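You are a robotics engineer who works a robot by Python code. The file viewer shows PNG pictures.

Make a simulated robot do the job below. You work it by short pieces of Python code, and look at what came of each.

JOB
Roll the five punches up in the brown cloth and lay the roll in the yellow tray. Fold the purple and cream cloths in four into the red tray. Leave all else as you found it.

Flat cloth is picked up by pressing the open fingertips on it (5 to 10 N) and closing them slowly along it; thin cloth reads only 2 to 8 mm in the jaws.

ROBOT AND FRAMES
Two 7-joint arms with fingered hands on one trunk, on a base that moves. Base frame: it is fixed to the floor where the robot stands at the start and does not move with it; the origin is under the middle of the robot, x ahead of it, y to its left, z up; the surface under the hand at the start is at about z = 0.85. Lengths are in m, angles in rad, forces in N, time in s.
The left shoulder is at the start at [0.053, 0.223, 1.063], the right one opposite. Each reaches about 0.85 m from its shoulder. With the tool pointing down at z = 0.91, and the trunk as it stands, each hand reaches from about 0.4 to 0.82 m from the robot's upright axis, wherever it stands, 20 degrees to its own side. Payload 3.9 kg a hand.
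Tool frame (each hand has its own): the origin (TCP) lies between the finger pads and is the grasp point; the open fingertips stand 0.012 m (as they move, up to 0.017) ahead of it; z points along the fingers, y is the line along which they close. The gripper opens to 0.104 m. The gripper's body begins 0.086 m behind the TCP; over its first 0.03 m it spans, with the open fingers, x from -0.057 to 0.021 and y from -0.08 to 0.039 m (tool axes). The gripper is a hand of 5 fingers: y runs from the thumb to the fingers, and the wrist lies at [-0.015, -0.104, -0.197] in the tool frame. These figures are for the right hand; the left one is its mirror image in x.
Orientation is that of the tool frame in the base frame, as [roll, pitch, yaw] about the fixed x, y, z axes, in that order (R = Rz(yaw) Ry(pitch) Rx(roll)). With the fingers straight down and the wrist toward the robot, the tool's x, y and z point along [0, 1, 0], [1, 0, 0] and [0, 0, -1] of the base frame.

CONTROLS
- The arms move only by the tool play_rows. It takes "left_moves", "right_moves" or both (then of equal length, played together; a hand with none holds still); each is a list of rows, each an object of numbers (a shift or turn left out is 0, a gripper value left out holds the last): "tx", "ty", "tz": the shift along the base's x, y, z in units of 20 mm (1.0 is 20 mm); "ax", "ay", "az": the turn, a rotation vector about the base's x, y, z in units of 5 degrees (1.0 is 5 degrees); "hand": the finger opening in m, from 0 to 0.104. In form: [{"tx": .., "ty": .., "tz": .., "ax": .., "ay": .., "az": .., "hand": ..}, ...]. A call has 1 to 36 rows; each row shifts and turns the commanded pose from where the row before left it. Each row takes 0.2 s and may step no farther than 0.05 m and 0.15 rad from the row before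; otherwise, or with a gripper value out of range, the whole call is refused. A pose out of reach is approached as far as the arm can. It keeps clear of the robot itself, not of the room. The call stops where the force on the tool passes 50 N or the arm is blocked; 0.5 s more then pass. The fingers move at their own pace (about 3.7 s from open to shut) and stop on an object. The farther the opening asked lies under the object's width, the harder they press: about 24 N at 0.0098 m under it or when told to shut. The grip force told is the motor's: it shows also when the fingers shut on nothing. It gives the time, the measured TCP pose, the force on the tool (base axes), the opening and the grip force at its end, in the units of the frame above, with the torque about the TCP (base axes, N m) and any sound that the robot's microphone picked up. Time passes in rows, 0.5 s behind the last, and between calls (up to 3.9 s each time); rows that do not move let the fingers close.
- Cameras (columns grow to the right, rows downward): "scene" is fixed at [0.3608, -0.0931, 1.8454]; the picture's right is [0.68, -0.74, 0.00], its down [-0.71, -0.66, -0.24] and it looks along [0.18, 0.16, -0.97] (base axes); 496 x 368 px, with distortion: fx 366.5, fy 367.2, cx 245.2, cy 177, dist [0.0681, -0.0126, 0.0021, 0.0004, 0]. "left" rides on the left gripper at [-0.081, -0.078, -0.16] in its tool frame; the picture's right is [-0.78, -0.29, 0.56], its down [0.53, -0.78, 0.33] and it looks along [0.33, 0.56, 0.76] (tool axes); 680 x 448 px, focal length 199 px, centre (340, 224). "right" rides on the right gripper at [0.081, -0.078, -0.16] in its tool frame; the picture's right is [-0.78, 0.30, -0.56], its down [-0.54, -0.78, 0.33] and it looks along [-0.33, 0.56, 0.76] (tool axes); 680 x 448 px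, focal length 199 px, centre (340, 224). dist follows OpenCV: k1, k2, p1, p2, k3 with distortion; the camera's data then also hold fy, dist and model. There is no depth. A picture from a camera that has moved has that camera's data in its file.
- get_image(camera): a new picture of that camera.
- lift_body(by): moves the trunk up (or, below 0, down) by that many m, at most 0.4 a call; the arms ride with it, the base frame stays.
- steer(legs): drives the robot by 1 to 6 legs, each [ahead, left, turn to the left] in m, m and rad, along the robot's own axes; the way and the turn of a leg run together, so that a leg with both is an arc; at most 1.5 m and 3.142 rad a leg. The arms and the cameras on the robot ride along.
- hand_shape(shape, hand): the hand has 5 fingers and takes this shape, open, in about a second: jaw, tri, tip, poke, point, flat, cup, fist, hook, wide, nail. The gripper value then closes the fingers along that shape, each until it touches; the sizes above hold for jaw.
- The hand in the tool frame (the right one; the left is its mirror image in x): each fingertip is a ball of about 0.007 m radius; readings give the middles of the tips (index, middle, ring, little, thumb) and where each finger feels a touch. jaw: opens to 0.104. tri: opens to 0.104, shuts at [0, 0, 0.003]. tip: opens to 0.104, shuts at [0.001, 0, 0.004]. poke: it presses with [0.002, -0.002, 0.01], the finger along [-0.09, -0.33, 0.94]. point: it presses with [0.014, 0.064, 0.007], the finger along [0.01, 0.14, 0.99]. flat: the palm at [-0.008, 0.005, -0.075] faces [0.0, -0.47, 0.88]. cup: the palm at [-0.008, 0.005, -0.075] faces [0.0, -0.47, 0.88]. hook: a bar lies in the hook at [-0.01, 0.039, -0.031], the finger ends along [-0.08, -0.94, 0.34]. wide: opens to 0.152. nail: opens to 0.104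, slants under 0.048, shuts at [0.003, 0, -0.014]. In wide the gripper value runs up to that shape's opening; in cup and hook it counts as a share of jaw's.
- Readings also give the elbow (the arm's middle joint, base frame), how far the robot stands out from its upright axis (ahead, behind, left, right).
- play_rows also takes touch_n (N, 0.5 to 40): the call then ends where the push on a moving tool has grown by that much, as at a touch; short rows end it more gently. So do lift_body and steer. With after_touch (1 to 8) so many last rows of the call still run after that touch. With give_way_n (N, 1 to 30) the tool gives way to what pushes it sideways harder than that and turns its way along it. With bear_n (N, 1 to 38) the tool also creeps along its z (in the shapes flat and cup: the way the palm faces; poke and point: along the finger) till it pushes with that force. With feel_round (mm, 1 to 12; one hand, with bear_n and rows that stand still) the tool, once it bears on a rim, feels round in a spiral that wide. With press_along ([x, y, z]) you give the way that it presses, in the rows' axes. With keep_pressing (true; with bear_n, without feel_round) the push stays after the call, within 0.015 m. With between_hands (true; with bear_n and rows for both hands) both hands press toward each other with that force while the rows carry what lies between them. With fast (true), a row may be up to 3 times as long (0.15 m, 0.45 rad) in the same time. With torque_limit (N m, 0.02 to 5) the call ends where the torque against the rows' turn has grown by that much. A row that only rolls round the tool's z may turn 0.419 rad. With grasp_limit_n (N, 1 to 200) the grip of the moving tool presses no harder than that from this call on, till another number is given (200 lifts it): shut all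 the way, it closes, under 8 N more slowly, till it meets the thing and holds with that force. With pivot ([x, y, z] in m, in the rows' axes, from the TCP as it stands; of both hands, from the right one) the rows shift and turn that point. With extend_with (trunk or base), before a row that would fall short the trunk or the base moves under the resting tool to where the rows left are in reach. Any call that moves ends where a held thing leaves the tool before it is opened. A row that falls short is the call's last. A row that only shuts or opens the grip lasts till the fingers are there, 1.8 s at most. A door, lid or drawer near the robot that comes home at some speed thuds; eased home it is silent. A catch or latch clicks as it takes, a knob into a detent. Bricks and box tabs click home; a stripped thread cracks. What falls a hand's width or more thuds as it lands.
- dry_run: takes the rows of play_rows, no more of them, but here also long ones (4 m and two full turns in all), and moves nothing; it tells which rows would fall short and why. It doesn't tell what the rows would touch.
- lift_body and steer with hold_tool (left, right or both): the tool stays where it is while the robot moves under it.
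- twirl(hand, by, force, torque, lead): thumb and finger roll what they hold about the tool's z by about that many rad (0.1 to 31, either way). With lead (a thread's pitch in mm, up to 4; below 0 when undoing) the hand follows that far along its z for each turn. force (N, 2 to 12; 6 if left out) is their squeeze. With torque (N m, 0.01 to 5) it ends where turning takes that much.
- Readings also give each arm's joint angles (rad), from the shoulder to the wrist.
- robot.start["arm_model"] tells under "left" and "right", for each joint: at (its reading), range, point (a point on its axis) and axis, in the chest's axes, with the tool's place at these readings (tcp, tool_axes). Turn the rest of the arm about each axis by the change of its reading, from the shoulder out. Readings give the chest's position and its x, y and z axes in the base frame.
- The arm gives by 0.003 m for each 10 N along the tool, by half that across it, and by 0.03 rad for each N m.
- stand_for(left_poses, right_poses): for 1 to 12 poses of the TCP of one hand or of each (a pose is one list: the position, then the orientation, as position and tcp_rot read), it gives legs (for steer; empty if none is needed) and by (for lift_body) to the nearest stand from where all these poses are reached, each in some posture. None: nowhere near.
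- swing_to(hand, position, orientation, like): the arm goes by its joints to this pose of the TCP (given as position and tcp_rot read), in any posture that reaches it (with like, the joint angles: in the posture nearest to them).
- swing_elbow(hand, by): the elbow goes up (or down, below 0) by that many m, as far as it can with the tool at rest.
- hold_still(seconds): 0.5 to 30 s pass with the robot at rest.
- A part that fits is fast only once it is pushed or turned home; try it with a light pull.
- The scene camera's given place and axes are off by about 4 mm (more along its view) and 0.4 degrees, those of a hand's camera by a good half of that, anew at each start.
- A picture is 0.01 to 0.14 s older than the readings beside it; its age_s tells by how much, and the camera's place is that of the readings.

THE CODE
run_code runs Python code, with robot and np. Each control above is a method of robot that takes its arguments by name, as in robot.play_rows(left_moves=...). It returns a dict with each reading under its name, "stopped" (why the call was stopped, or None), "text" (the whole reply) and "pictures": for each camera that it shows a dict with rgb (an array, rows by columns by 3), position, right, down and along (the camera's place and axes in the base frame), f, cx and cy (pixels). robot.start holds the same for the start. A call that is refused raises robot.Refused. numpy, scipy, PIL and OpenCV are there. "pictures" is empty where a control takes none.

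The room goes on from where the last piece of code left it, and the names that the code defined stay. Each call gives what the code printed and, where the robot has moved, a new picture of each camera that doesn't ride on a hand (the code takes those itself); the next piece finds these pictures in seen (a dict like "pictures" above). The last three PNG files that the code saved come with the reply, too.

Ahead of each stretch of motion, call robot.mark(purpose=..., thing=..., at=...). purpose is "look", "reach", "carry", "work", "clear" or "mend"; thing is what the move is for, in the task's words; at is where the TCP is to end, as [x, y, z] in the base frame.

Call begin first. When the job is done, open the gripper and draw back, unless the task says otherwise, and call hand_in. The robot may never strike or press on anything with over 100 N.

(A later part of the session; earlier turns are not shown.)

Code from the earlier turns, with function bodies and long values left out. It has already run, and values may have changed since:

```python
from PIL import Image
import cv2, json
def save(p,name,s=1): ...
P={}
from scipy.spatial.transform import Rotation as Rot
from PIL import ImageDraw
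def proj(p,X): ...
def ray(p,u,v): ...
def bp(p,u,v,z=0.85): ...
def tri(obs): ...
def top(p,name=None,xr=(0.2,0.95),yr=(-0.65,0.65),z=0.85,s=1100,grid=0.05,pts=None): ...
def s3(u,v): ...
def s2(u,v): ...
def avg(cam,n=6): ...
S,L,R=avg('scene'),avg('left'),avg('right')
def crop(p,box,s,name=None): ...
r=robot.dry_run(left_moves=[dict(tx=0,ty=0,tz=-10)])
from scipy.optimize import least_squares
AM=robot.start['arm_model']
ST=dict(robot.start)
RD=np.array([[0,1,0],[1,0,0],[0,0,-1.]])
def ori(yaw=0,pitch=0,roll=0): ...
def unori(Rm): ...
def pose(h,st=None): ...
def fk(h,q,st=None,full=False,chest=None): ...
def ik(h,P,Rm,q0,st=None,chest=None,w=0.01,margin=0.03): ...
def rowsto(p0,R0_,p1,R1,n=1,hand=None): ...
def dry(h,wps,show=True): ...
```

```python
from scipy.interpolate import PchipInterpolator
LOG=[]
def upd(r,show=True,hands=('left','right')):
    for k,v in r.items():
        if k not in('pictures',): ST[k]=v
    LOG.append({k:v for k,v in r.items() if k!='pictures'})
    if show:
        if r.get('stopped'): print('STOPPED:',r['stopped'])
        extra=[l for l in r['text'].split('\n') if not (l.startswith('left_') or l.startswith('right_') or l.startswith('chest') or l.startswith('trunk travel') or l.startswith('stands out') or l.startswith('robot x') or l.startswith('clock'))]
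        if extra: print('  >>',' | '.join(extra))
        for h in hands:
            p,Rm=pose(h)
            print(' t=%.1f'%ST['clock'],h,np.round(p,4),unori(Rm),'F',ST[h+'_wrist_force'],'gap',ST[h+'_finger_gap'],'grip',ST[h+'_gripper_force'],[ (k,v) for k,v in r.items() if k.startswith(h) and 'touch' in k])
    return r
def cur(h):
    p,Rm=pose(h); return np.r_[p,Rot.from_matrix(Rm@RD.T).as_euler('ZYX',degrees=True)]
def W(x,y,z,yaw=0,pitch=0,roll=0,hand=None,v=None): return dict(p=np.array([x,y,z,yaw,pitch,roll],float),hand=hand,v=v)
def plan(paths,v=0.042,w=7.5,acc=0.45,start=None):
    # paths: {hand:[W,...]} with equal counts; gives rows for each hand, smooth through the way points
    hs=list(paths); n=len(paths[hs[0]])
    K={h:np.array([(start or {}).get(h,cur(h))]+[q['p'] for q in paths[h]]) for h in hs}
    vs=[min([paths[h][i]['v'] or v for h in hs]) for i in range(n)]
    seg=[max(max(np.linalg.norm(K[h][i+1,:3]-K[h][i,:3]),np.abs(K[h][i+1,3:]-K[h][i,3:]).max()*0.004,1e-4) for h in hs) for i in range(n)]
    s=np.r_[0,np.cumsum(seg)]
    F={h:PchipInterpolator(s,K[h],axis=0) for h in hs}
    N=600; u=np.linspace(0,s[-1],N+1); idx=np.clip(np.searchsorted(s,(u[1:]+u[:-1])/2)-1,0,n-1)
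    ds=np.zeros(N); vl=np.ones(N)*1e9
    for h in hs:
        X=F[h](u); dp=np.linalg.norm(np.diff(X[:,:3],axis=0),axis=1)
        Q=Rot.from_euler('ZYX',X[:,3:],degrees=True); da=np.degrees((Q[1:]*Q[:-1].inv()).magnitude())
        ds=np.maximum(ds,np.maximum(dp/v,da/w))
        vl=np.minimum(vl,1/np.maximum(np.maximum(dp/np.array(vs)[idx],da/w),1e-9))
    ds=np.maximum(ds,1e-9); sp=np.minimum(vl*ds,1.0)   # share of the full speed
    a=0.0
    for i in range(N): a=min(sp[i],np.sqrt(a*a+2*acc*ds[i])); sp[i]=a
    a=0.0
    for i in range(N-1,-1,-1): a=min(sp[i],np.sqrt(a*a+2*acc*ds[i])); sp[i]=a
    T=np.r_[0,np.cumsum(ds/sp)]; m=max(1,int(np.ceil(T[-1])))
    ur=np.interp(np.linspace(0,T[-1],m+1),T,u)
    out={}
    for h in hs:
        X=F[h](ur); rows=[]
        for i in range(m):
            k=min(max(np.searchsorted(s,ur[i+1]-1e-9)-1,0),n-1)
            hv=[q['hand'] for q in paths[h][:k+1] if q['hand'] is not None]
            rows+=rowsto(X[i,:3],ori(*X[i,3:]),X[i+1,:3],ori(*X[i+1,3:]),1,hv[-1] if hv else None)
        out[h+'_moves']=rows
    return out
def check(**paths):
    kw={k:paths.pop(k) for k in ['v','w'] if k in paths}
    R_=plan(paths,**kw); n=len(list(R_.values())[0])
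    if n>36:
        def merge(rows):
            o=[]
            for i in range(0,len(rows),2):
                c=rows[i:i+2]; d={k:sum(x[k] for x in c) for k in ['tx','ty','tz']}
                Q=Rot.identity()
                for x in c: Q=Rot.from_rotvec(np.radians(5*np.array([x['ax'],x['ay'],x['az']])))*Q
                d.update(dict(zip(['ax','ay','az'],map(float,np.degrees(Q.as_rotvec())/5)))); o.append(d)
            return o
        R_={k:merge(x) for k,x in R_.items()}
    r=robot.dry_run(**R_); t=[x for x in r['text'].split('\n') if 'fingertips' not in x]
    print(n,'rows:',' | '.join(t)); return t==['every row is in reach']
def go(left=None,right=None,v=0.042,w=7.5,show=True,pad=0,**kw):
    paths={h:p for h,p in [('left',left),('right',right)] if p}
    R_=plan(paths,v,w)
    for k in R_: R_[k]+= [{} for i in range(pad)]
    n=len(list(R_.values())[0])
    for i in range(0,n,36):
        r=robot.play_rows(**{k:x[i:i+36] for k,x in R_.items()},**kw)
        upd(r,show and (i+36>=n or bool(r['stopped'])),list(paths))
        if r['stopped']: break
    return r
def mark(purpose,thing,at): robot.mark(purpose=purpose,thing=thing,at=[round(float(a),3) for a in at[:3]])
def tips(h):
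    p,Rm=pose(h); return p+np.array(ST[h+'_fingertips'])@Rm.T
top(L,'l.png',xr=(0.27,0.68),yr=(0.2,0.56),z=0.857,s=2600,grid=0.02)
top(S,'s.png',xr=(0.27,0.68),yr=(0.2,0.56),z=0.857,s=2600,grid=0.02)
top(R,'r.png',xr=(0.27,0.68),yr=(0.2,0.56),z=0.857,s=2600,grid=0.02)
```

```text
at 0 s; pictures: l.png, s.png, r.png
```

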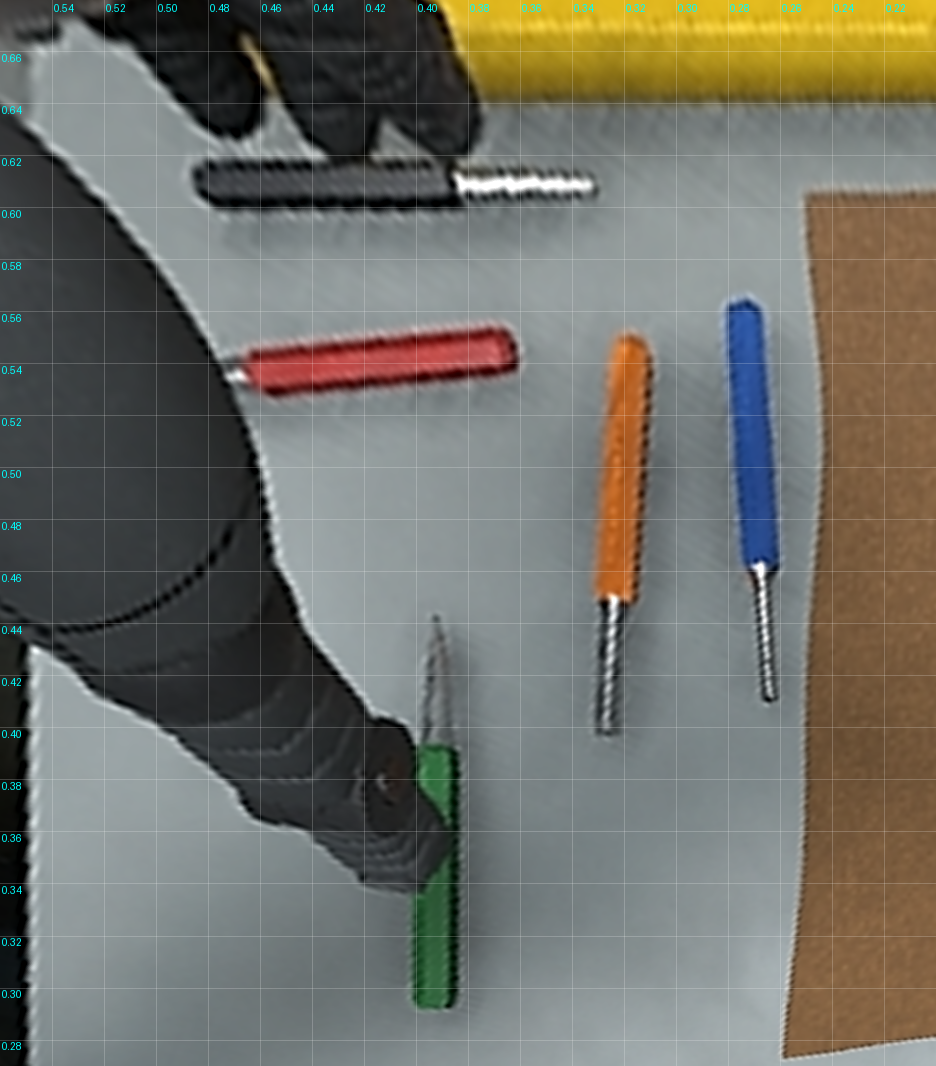

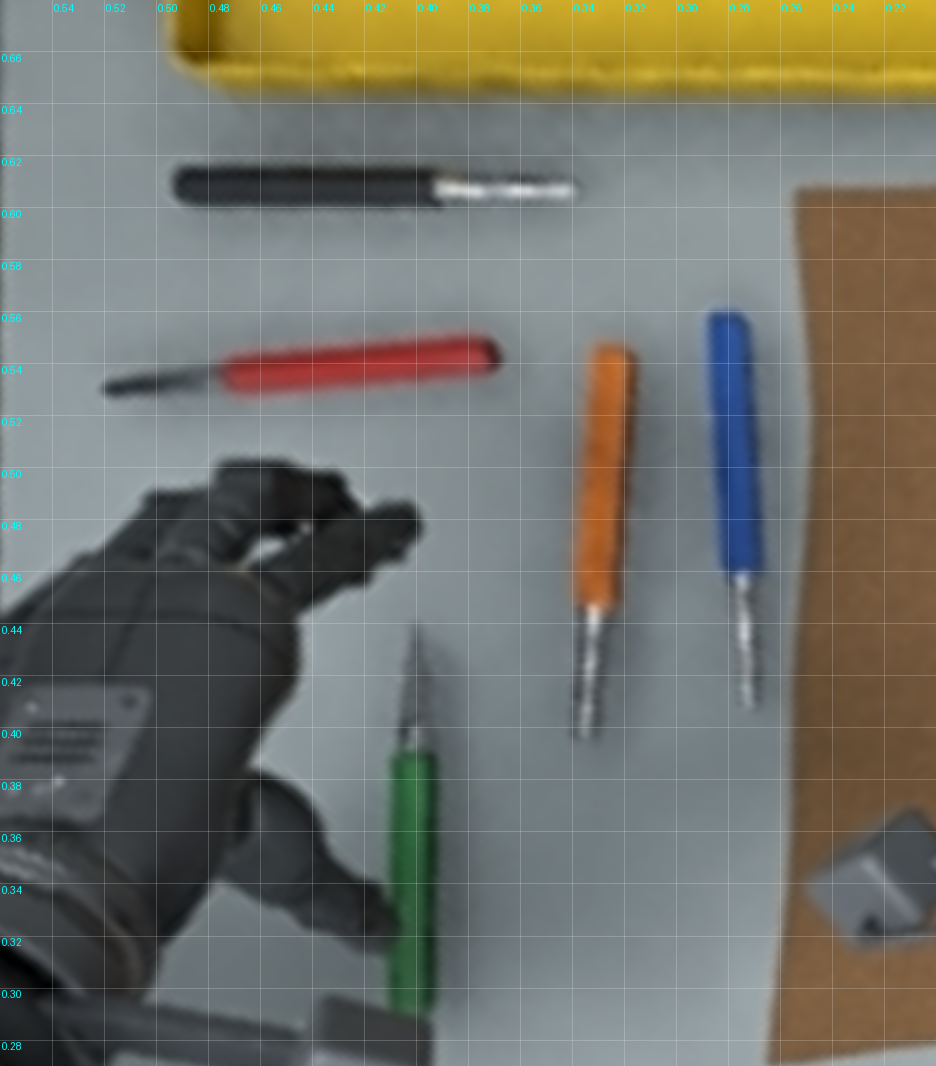

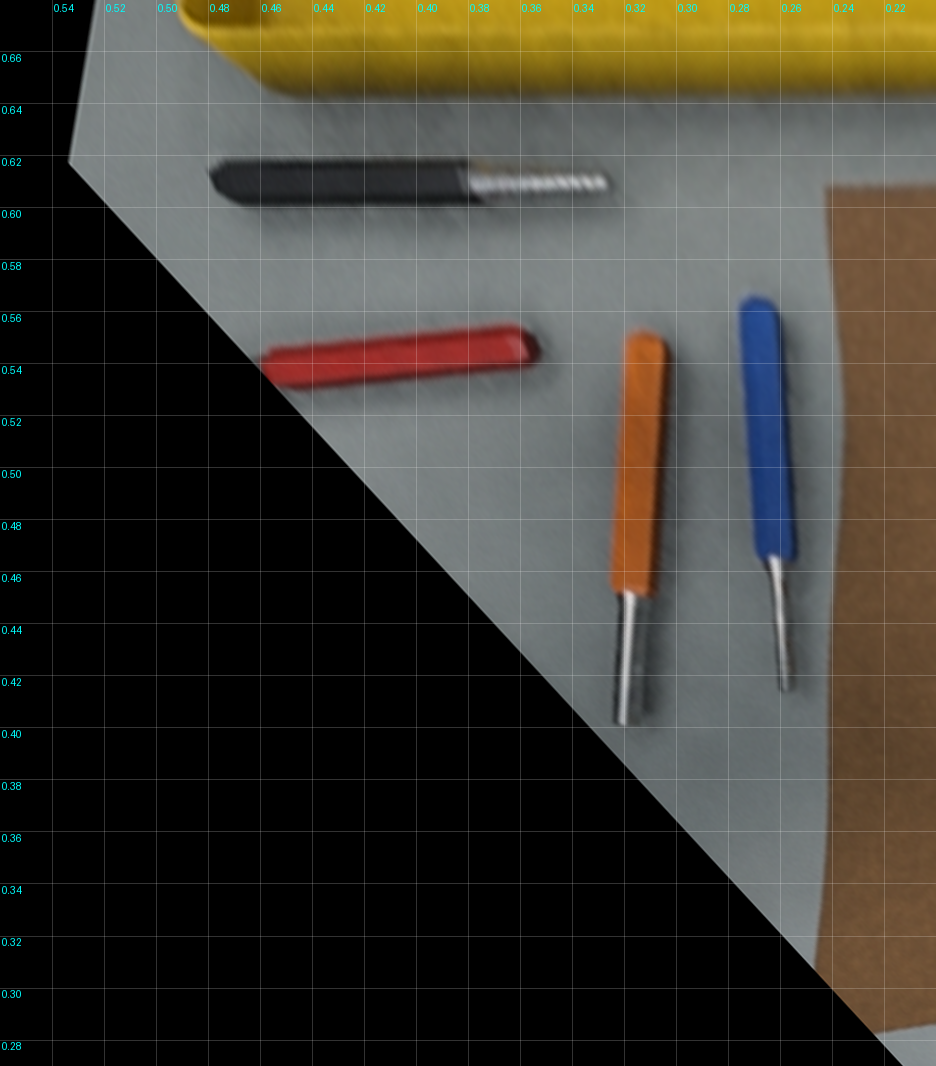

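```python
l=[W(0.492,0.321,0.915,-93.6,hand=0.034)]
l=[W(0.47,0.318,0.99,-75,hand=0.034),W(0.492,0.321,0.91,-93.6)]
r_=[W(0.52,-0.10,1.03,18),W(0.55,-0.14,1.0,25)]
if check(left=l,right=r_):
    mark('reach','orange punch',l[-1]['p'])
    go(l,r_)
    print(ST['left_fingertips'],ST['left_joint angles'],ST['right_joint angles'])
    L,R=avg('left',3),avg('right',3)
    save(L,'l.png',2); save(R,'r.png',2)
    top(L,'t.png',xr=(0.37,0.68),yr=(0.2,0.5),z=0.857,s=2600,grid=0.02,pts=tips('left'))
```

```text
15 rows: every row is in reach
  >> left joints allow a turn about the tool's z of: [1.92, -4.189] | right joints allow a turn about the tool's z of: [2.618, -0.349]
 t=4.2 left [0.4913 0.3198 0.9116] [-93.6  -0.    0. ] F [0.1, -0.3, -0.4] gap 0.0347 grip 0.0 []
 t=4.2 right [ 0.5493 -0.1415  1.0012] [24.8 -0.1  0.2] F [0.1, 0.4, 0.3] gap 0.1037 grip 0.0 []
[[-0.0056, 0.0239, 0.0042], [0.0107, 0.0246, 0.0042], [0.0276, 0.0252, 0.0], [0.0425, 0.0267, -0.0113], [-0.0002, -0.0245, 0.0025]] [1.707, 1.089, -1.396, 1.435, 2.157, -1.532, -1.251] [1.951, 0.787, -1.44, 1.78, -1.709, 1.279, -2.532]
at 4 s; pictures: scene, l.png, r.png, t.png
```

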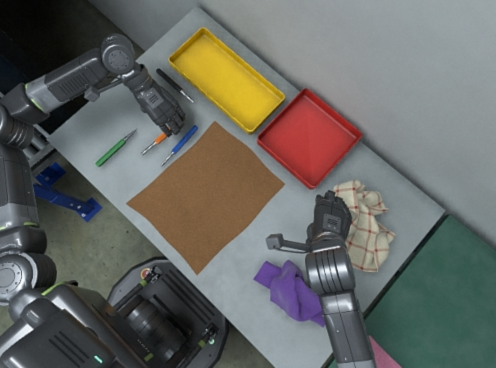

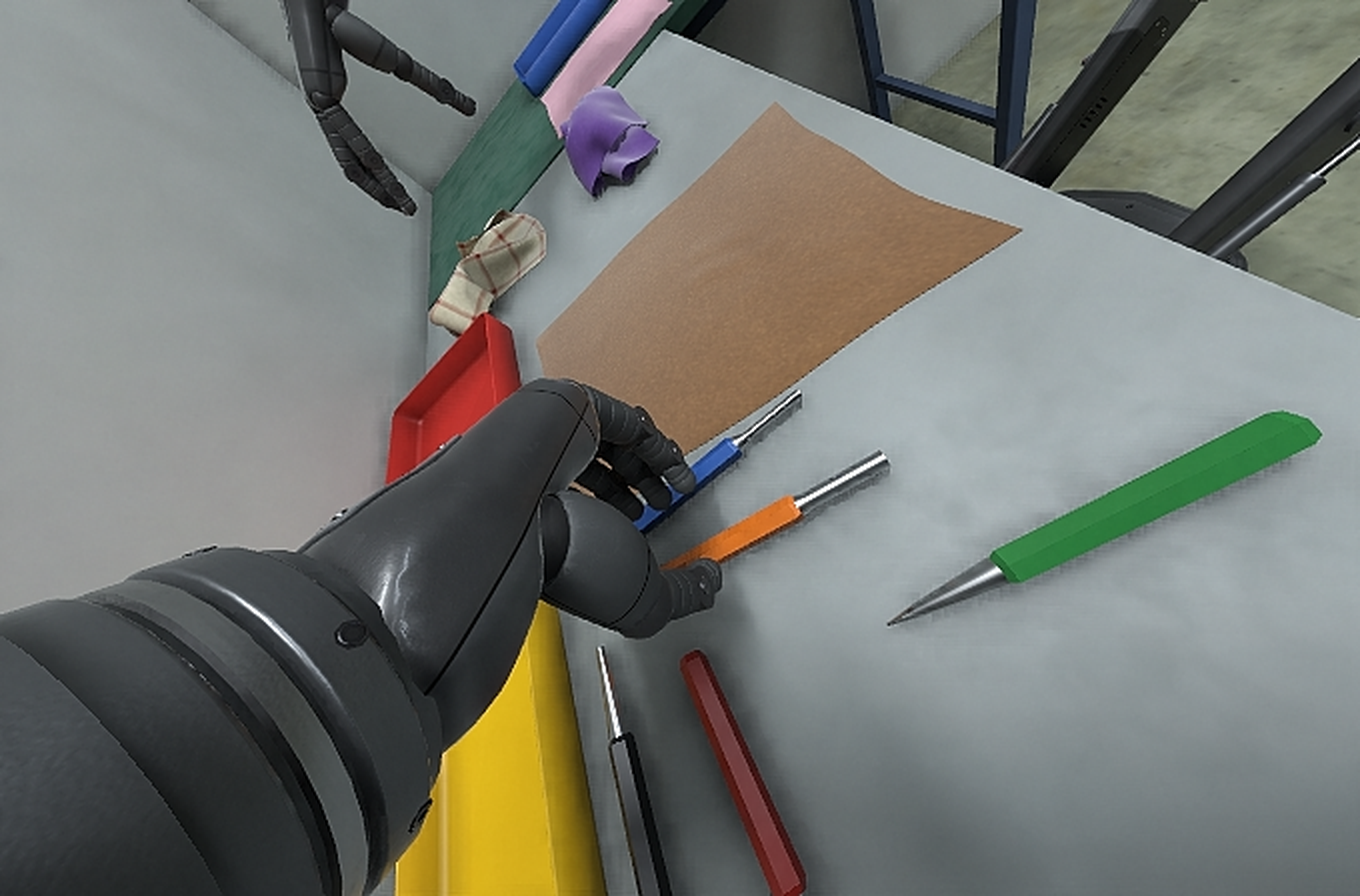

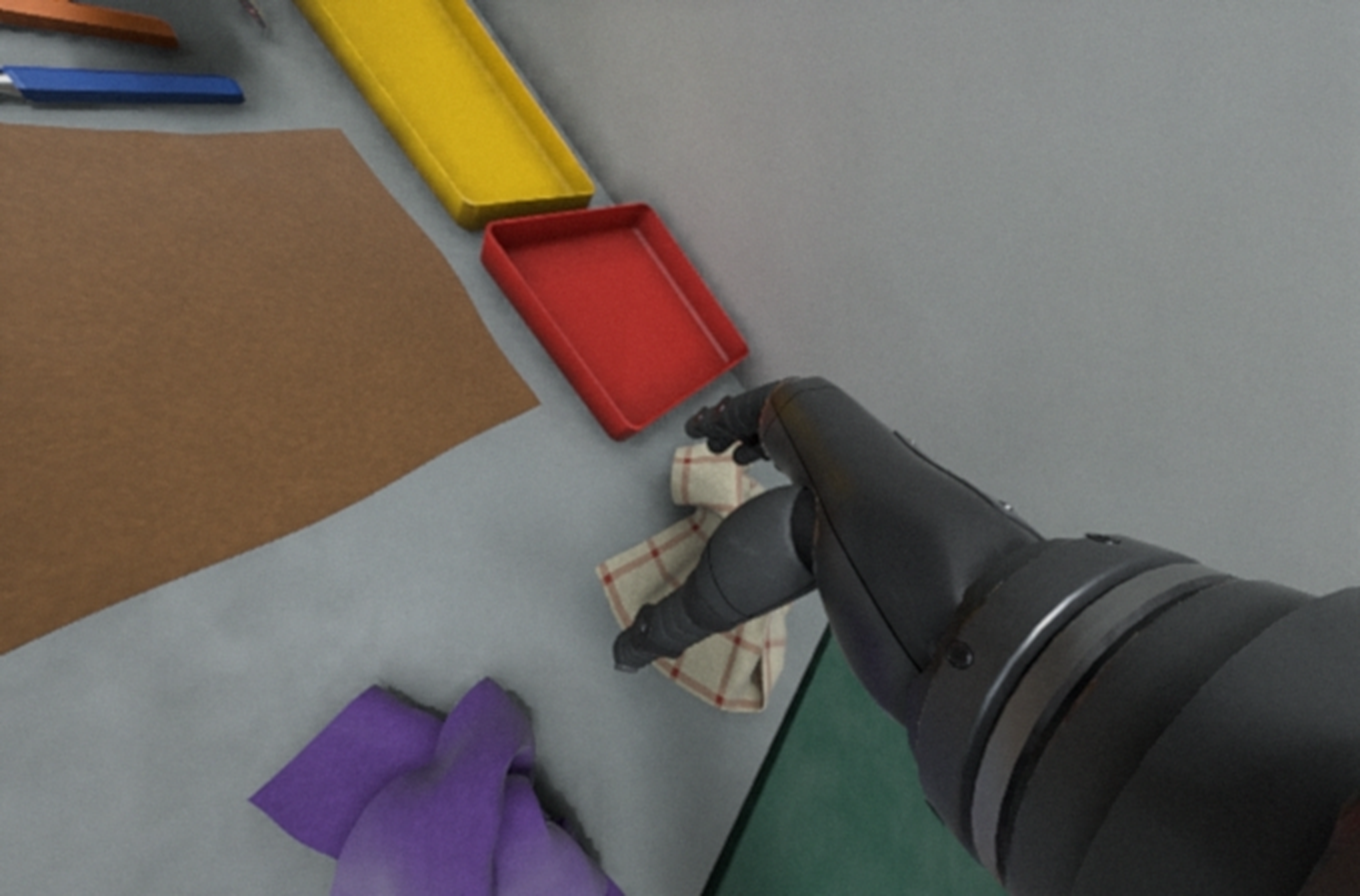

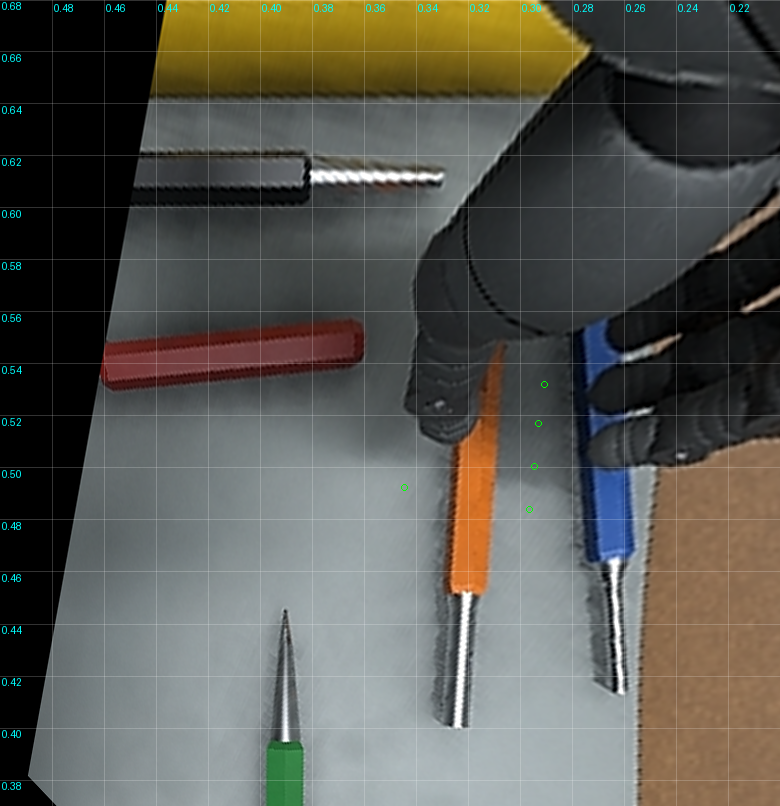

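```python
mark('reach','orange punch',[0.494,0.320,0.862])
go([W(0.494,0.3205,0.88,-93.6,hand=0.03,v=0.03),W(0.494,0.3205,0.852,-93.6,v=0.004)],touch_n=2.5)
print(ST['left_fingertips']); print(np.round(tips('left'),4))
L=avg('left',2); crop(L,(260,180,460,340),5,'l.png')
```

```text
STOPPED: stopped in row 9 (left hand): the force on the tool changed by as much as was asked; the commanded pose now lies on the row's line, as far along as the tool got
  >> left joints allow a turn about the tool's z of: [1.92, -3.84] | stopped in row 9 (left hand): the force on the tool changed by as much as was asked; the commanded pose now lies on the row's line, as far along as the tool got
 t=7.3 left [0.4939 0.3199 0.8616] [-93.6  -0.   -0.1] F [0.1, 0.3, 1.1] gap 0.0317 grip 0.0 [('left_touch', [None, None, None, None, [-0.0036, -0.026, 0.0123]])]
[[-0.006, 0.022, 0.0037], [0.0103, 0.0215, 0.0046], [0.0274, 0.0231, 0.0], [0.0421, 0.0254, -0.0112], [-0.0002, -0.0235, 0.0024]]
[[0.4865 0.2983 0.8579]
 [0.5028 0.2978 0.857 ]
 [0.5198 0.2951 0.8616]
 [0.5343 0.2919 0.8727]
 [0.4952 0.3434 0.8592]]
at 7 s; pictures: scene, l.png
```

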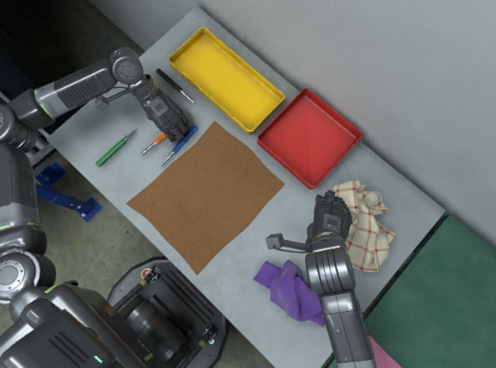

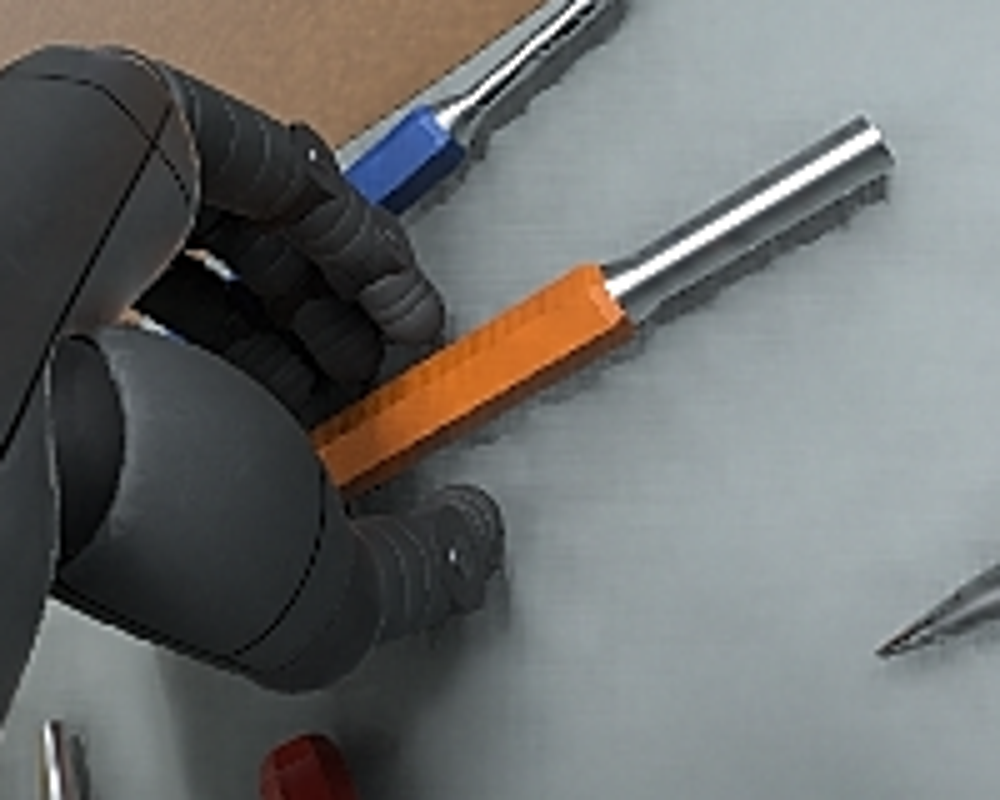

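```python
r=upd(robot.play_rows(left_moves=[dict(hand=0.0)],grasp_limit_n=14),hands=['left'])
print(ST['left_fingertips'])
L=avg('left',2); crop(L,(260,180,460,340),5,'l.png')
```

```text
>> left joints allow a turn about the tool's z of: [1.92, -3.84]
 t=9.2 left [0.4936 0.3204 0.8618] [-93.6  -0.   -0.1] F [0.2, -0.3, 1.3] gap 0.012 grip 14.1 [('left_touch', [[-0.0073, 0.0103, 0.0059], [0.0101, 0.0073, 0.0027], [0.026, 0.0038, 0.0022], None, [0.0006, -0.0081, 0.0023]])]
[[-0.0042, 0.013, 0.0045], [0.0108, 0.0122, 0.0035], [0.0275, 0.0093, -0.0008], [0.0432, 0.01, -0.0119], [-0.0013, -0.0126, 0.0027]]
at 9 s; pictures: scene, l.png
```

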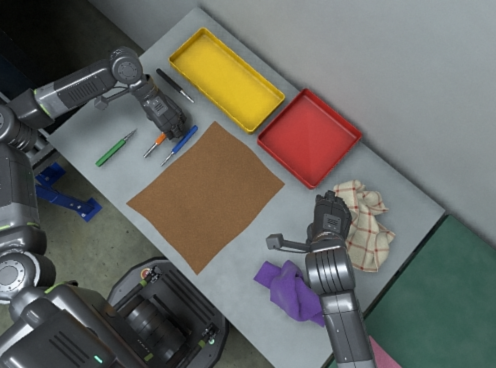

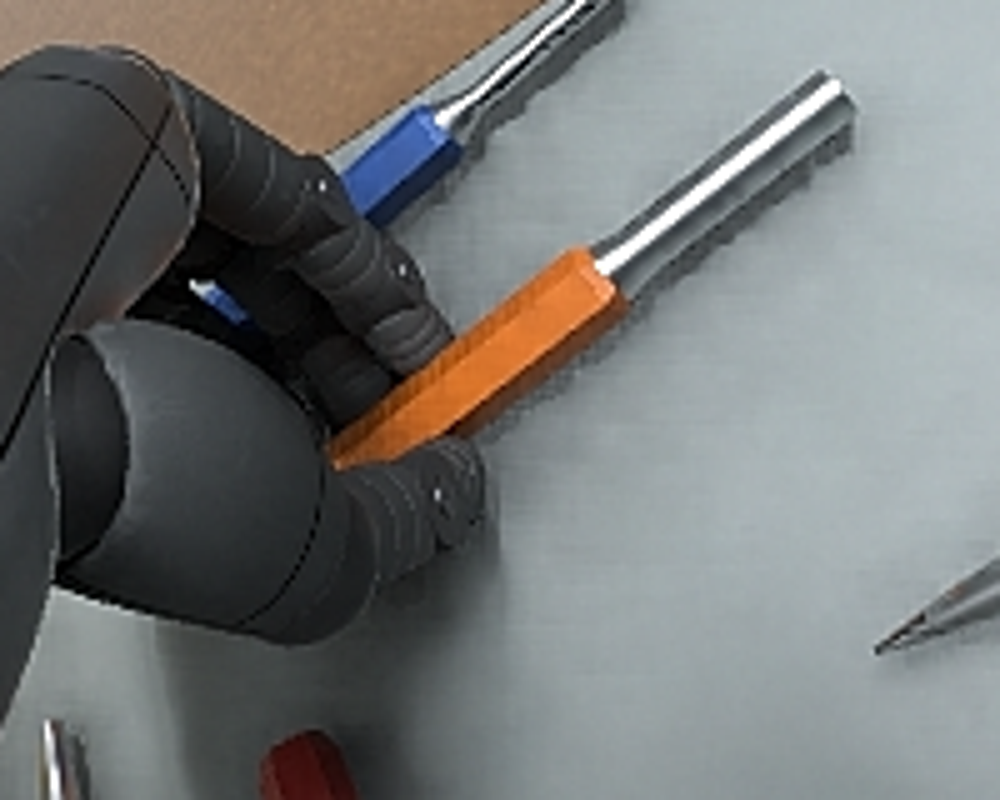

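```python
a=bp(L,427.6-.4,197.6-.4,0.856); b=bp(L,381.4-.4,236-.4,0.856); d=b-a; ang=np.degrees(np.arctan2(d[1],d[0])); print(a,b,ang)
dy=90-ang-93.6; print('yaw to place',dy)
l=[W(0.494,0.315,0.895,-93,v=0.02),W(0.495,0.21,0.925,-45+dy/2),W(0.495,0.127,0.885,dy)]
if check(left=l):
    mark('carry','orange punch',[0.495,0.125,0.863])
    go(l)
    L,R=avg('left',2),avg('right',2)
    z=pose('left')[0][2]-0.005
    top(L,'t.png',xr=(0.40,0.66),yr=(-0.05,0.27),z=z,s=3000,grid=0.02,pts=tips('left'))
    crop(R,(0,0,340,260),4,'r.png')
```

```text
[0.39937018 0.31285537 0.856     ] [0.45119738 0.31797477 0.856     ] 5.641277903021529
yaw to place -9.241277903021526
15 rows: every row is in reach
  >> left joints allow a turn about the tool's z of: [3.84, -2.443]
 t=13.4 left [0.4954 0.1271 0.8841] [-9.2  0.1  0.3] F [0.1, -0.1, -1.5] gap 0.0118 grip 14.3 [('left_touch', [[-0.0055, 0.008, 0.0029], [0.011, 0.0067, 0.0032], [0.0273, 0.0053, 0.0021], None, [0.0011, -0.0074, 0.0028]])]
at 13 s; pictures: scene, t.png, r.png
```

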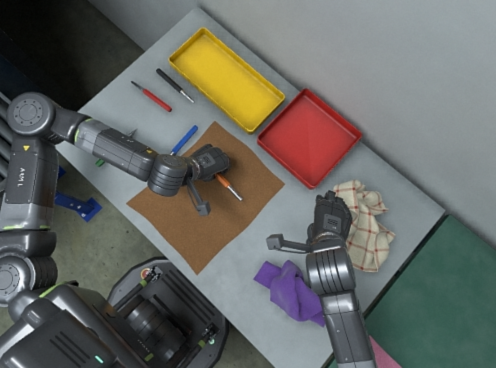

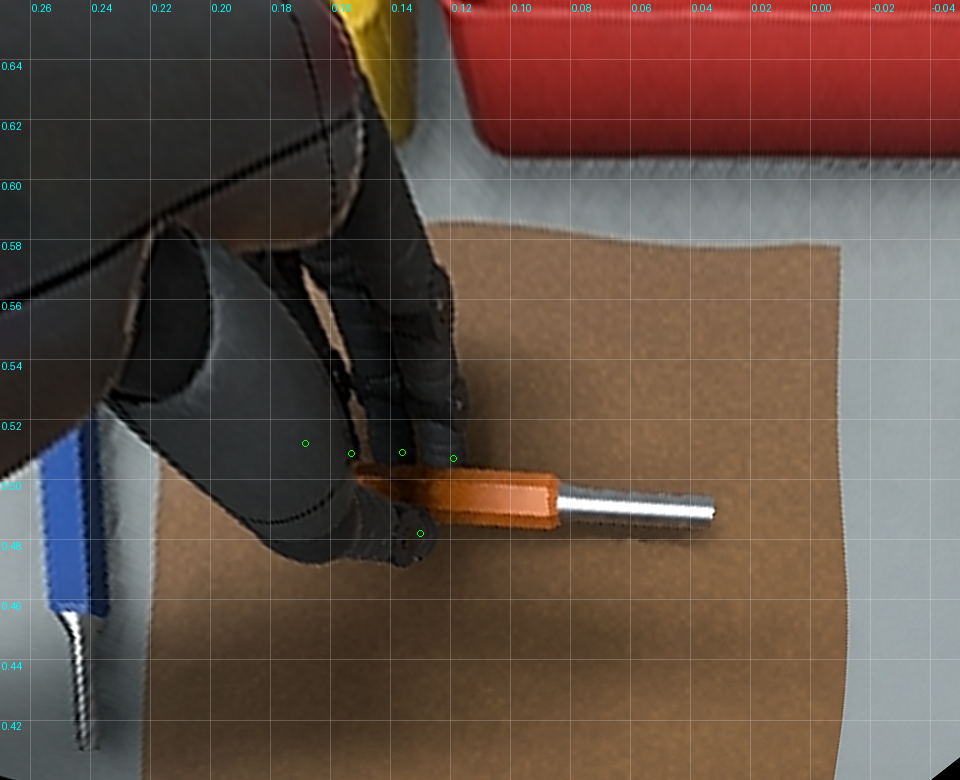

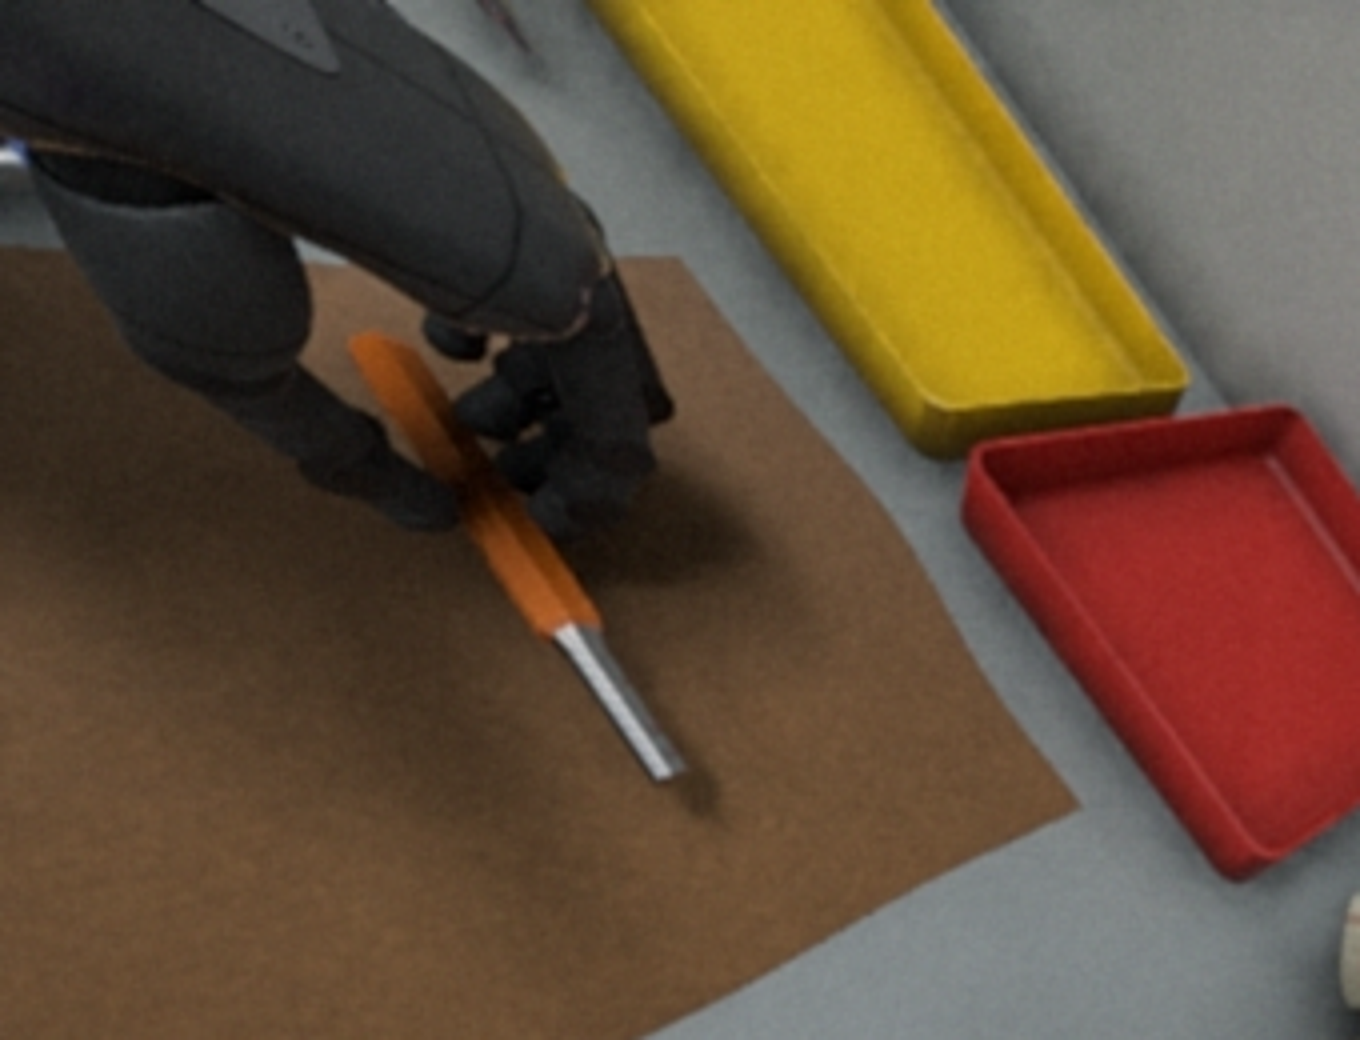

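```python
mark('carry','orange punch',[0.495,0.125,0.863])
go([W(0.495,0.125,0.872,-5,v=0.01),W(0.495,0.125,0.860,-5,v=0.003)],touch_n=2.0)
mark('clear','orange punch',[0.495,0.125,0.90])
upd(robot.play_rows(left_moves=[dict(hand=0.024)]),hands=['left'])
l=[W(0.495,0.127,0.895,-7,v=0.02),W(0.503,0.20,0.925,-45,hand=0.028),W(0.509,0.272,0.895,-86.4)]
mark('reach','blue punch',[0.509,0.272,0.862])
go(l)
L,R=avg('left',2),avg('right',2)
top(L,'t.png',xr=(0.38,0.66),yr=(0.0,0.36),z=0.856,s=3000,grid=0.02,pts=tips('left'))
top(R,'r.png',xr=(0.38,0.66),yr=(-0.04,0.32),z=0.857,s=3000,grid=0.02)
```

```text
STOPPED: stopped in row 7 (left hand): the force on the tool changed by as much as was asked; the commanded pose now lies on the row's line, as far along as the tool got
  >> left joints allow a turn about the tool's z of: [3.84, -1.92] | stopped in row 7 (left hand): the force on the tool changed by as much as was asked; the commanded pose now lies on the row's line, as far along as the tool got
 t=15.8 left [0.4945 0.1244 0.8622] [-5.1 -0.1  0. ] F [0.0, -0.2, -0.7] gap 0.0111 grip 13.4 [('left_touch', [[-0.0068, 0.0088, 0.0042], [0.0106, 0.0069, 0.0028], [0.0276, 0.0045, 0.0019], None, [-0.0007, -0.0078, 0.0033]])]
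  >> left joints allow a turn about the tool's z of: [3.84, -1.92]
 t=16.7 left [0.4948 0.1251 0.8622] [-5.1 -0.1  0. ] F [0.1, -0.2, 0.0] gap 0.0241 grip 0.0 []
  >> left joints allow a turn about the tool's z of: [2.094, -4.014]
 t=20.0 left [0.5089 0.2719 0.8951] [-86.5  -0.2  -0.3] F [0.3, -0.5, 0.2] gap 0.0286 grip 0.0 []
at 20 s; pictures: scene, t.png, r.png
```

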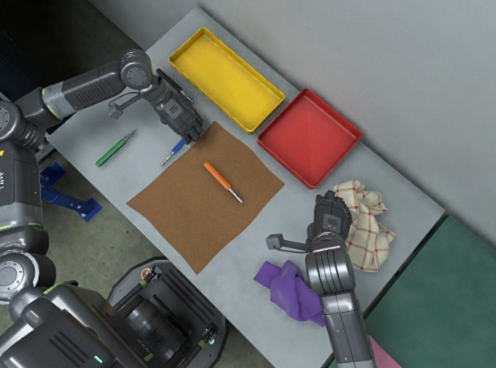

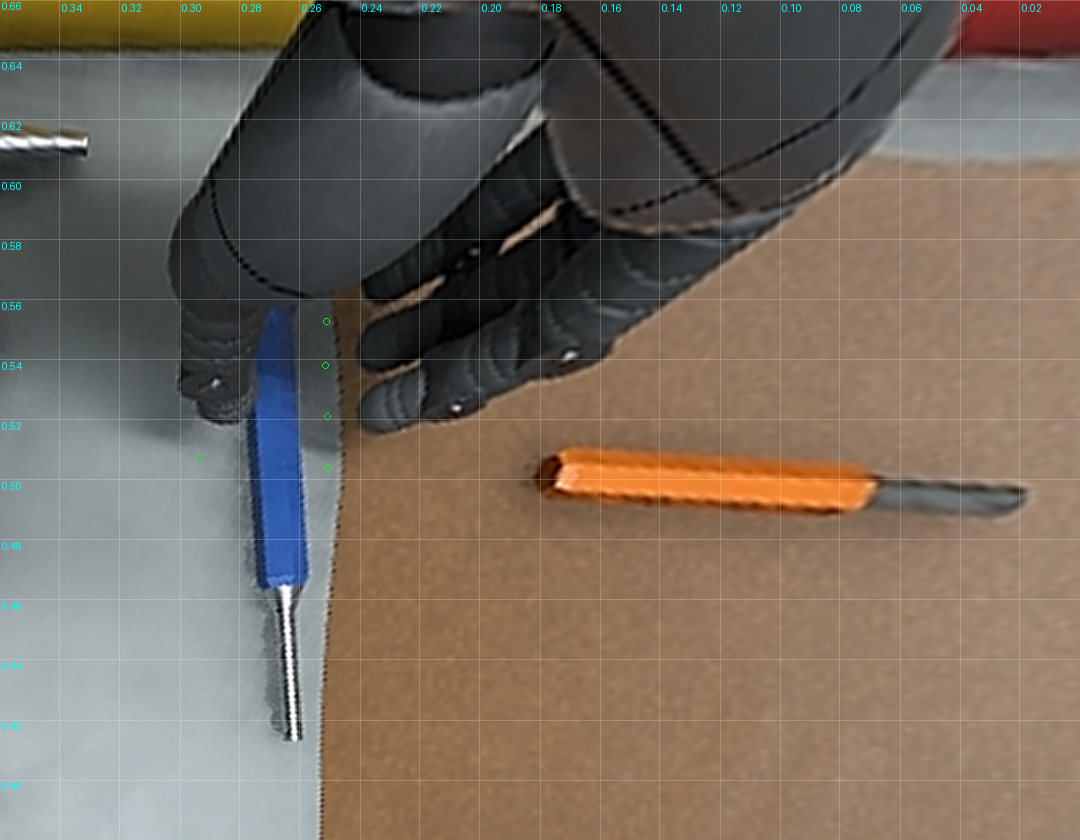

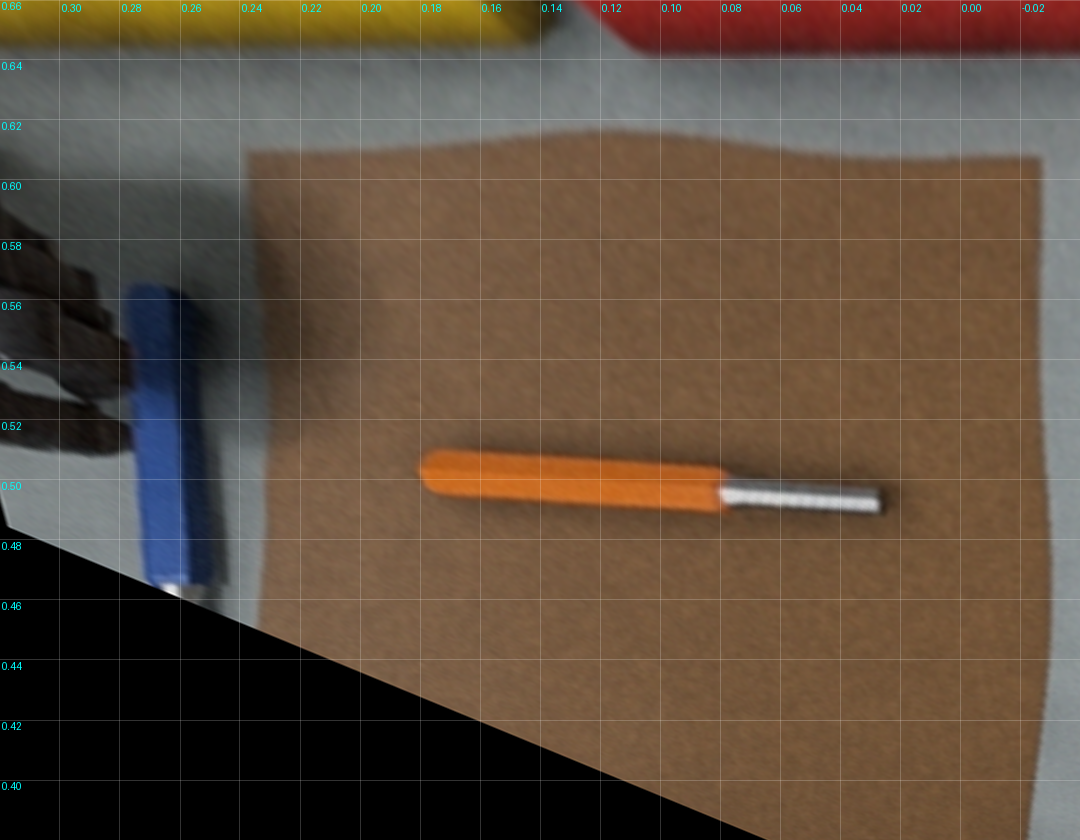

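```python
def pick(name,x,y,yaw,z=0.8618):
    mark('reach',name,[x,y,z])
    go([W(x,y,z+0.012,yaw,v=0.02),W(x,y,z,yaw,v=0.008)],show=False)
    upd(robot.play_rows(left_moves=[dict(hand=0.0)],grasp_limit_n=14),hands=['left'])
    return ST['left_finger_gap']>0.008
if pick('blue punch',0.509,0.2705,-90):
    l=[W(0.509,0.268,0.895,-88,v=0.02),W(0.522,0.19,0.925,-42,8),W(0.530,0.127,0.888,-7,14)]
    mark('carry','blue punch',[0.530,0.125,0.865])
    go(l)
    L,R=avg('left',2),avg('right',2)
    z=pose('left')[0][2]-0.004
    top(L,'t.png',xr=(0.44,0.60),yr=(-0.0,0.24),z=z,s=4000,grid=0.02,pts=tips('left'))
    crop(R,(40,40,240,240),5,'r.png')
```

```text
>> left joints allow a turn about the tool's z of: [2.094, -4.014]
 t=22.7 left [0.5093 0.2708 0.8619] [-89.9   0.1   0. ] F [0.2, -0.3, 1.3] gap 0.0109 grip 13.7 [('left_touch', [[-0.006, 0.0072, 0.0049], [0.0107, 0.0053, 0.003], [0.0267, 0.0032, 0.0023], None, [0.0, -0.0095, 0.0029]])]
  >> left joints allow a turn about the tool's z of: [2.269, -2.094]
 t=26.2 left [0.5301 0.1265 0.8878] [-6.9 14.1  0.2] F [-0.1, 0.2, -1.0] gap 0.009 grip 14.1 [('left_touch', [[-0.007, 0.0076, 0.0054], [0.0101, 0.0048, 0.0042], [0.0272, 0.003, 0.0021], None, [0.0005, -0.0097, 0.0027]])]
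at 26 s; pictures: scene, t.png, r.png
```

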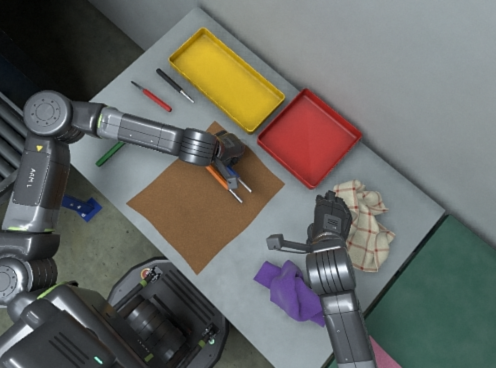

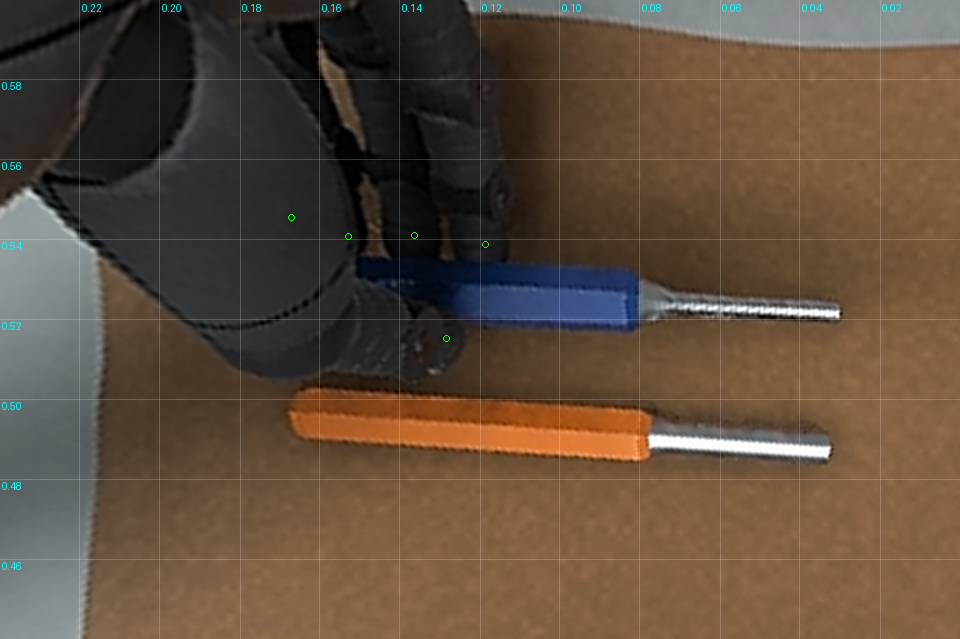

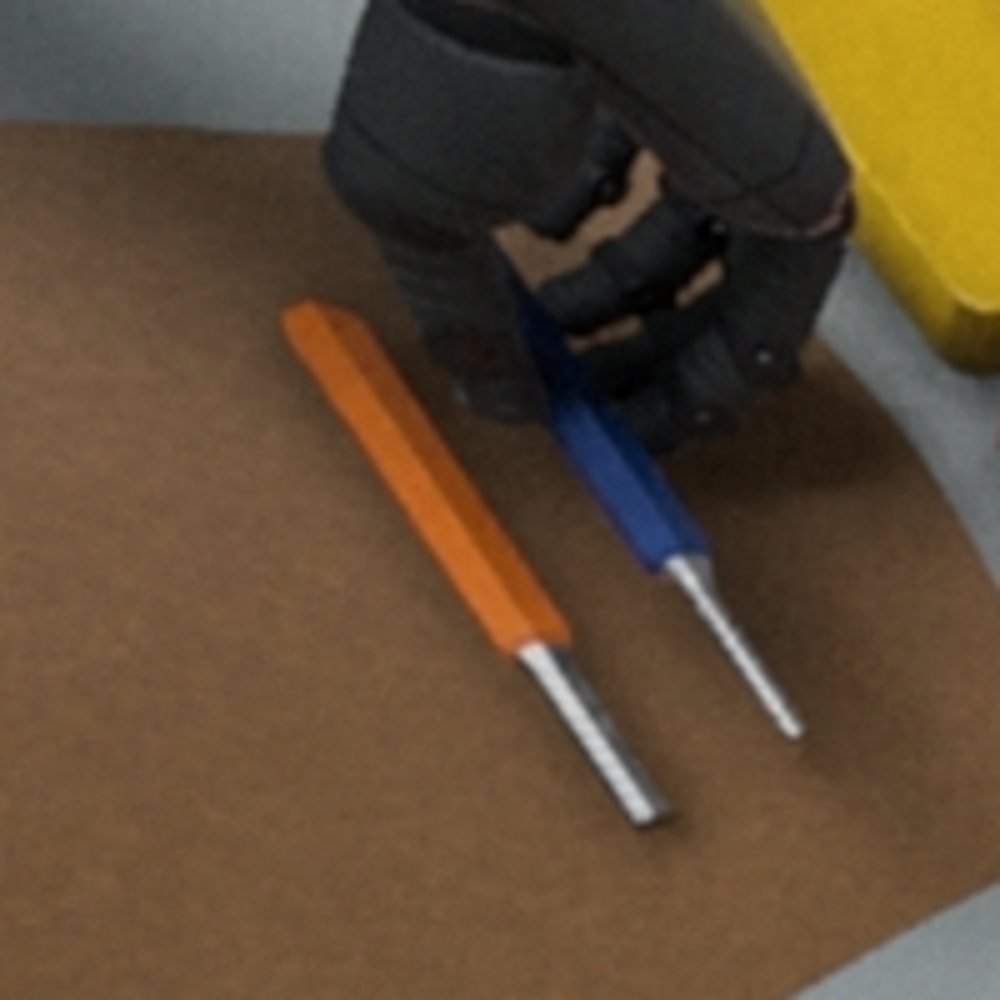

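```python
mark('carry','blue punch',[0.531,0.125,0.865])
go([W(0.531,0.125,0.872,-6,14,v=0.01),W(0.531,0.125,0.862,-6,14,v=0.003)],touch_n=2.0)
mark('clear','blue punch',[0.531,0.125,0.90])
upd(robot.play_rows(left_moves=[dict(hand=0.02)]),hands=['left'])
l=[W(0.533,0.127,0.895,-6,12,v=0.02),W(0.538,0.28,0.925,-2,4,hand=0.03),W(0.542,0.419,0.895,2,0)]
mark('reach','red punch',[0.542,0.419,0.862])
go(l)
L,R=avg('left',2),avg('right',2)
top(L,'t.png',xr=(0.46,0.68),yr=(0.28,0.56),z=0.856,s=3000,grid=0.02,pts=tips('left'))
top(R,'r.png',xr=(0.42,0.66),yr=(-0.04,0.28),z=0.857,s=3000,grid=0.02)
```

```text
STOPPED: stopped in row 6 (left hand): the force on the tool changed by as much as was asked; the commanded pose now lies on the row's line, as far along as the tool got
  >> left joints allow a turn about the tool's z of: [2.269, -2.269] | stopped in row 6 (left hand): the force on the tool changed by as much as was asked; the commanded pose now lies on the row's line, as far along as the tool got
 t=28.3 left [0.5307 0.1243 0.865 ] [-6.1 13.9 -0.1] F [-0.2, -0.2, -1.1] gap 0.0084 grip 13.6 [('left_touch', [[-0.0078, 0.007, 0.0056], [0.0093, 0.0053, 0.0036], [0.0268, 0.0027, 0.0026], None, [-0.0007, -0.0096, 0.0034]])]
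  >> left joints allow a turn about the tool's z of: [2.269, -2.269]
 t=29.4 left [0.5309 0.1249 0.8652] [-6.1 13.9 -0.2] F [-0.5, 0.0, 1.1] gap 0.0223 grip 0.0 []
  >> left joints allow a turn about the tool's z of: [2.094, -2.967]
 t=33.2 left [0.5421 0.4191 0.895 ] [1.9 0.2 0.3] F [0.2, -0.2, -0.1] gap 0.03 grip 0.1 []
at 33 s; pictures: scene, t.png, r.png
```

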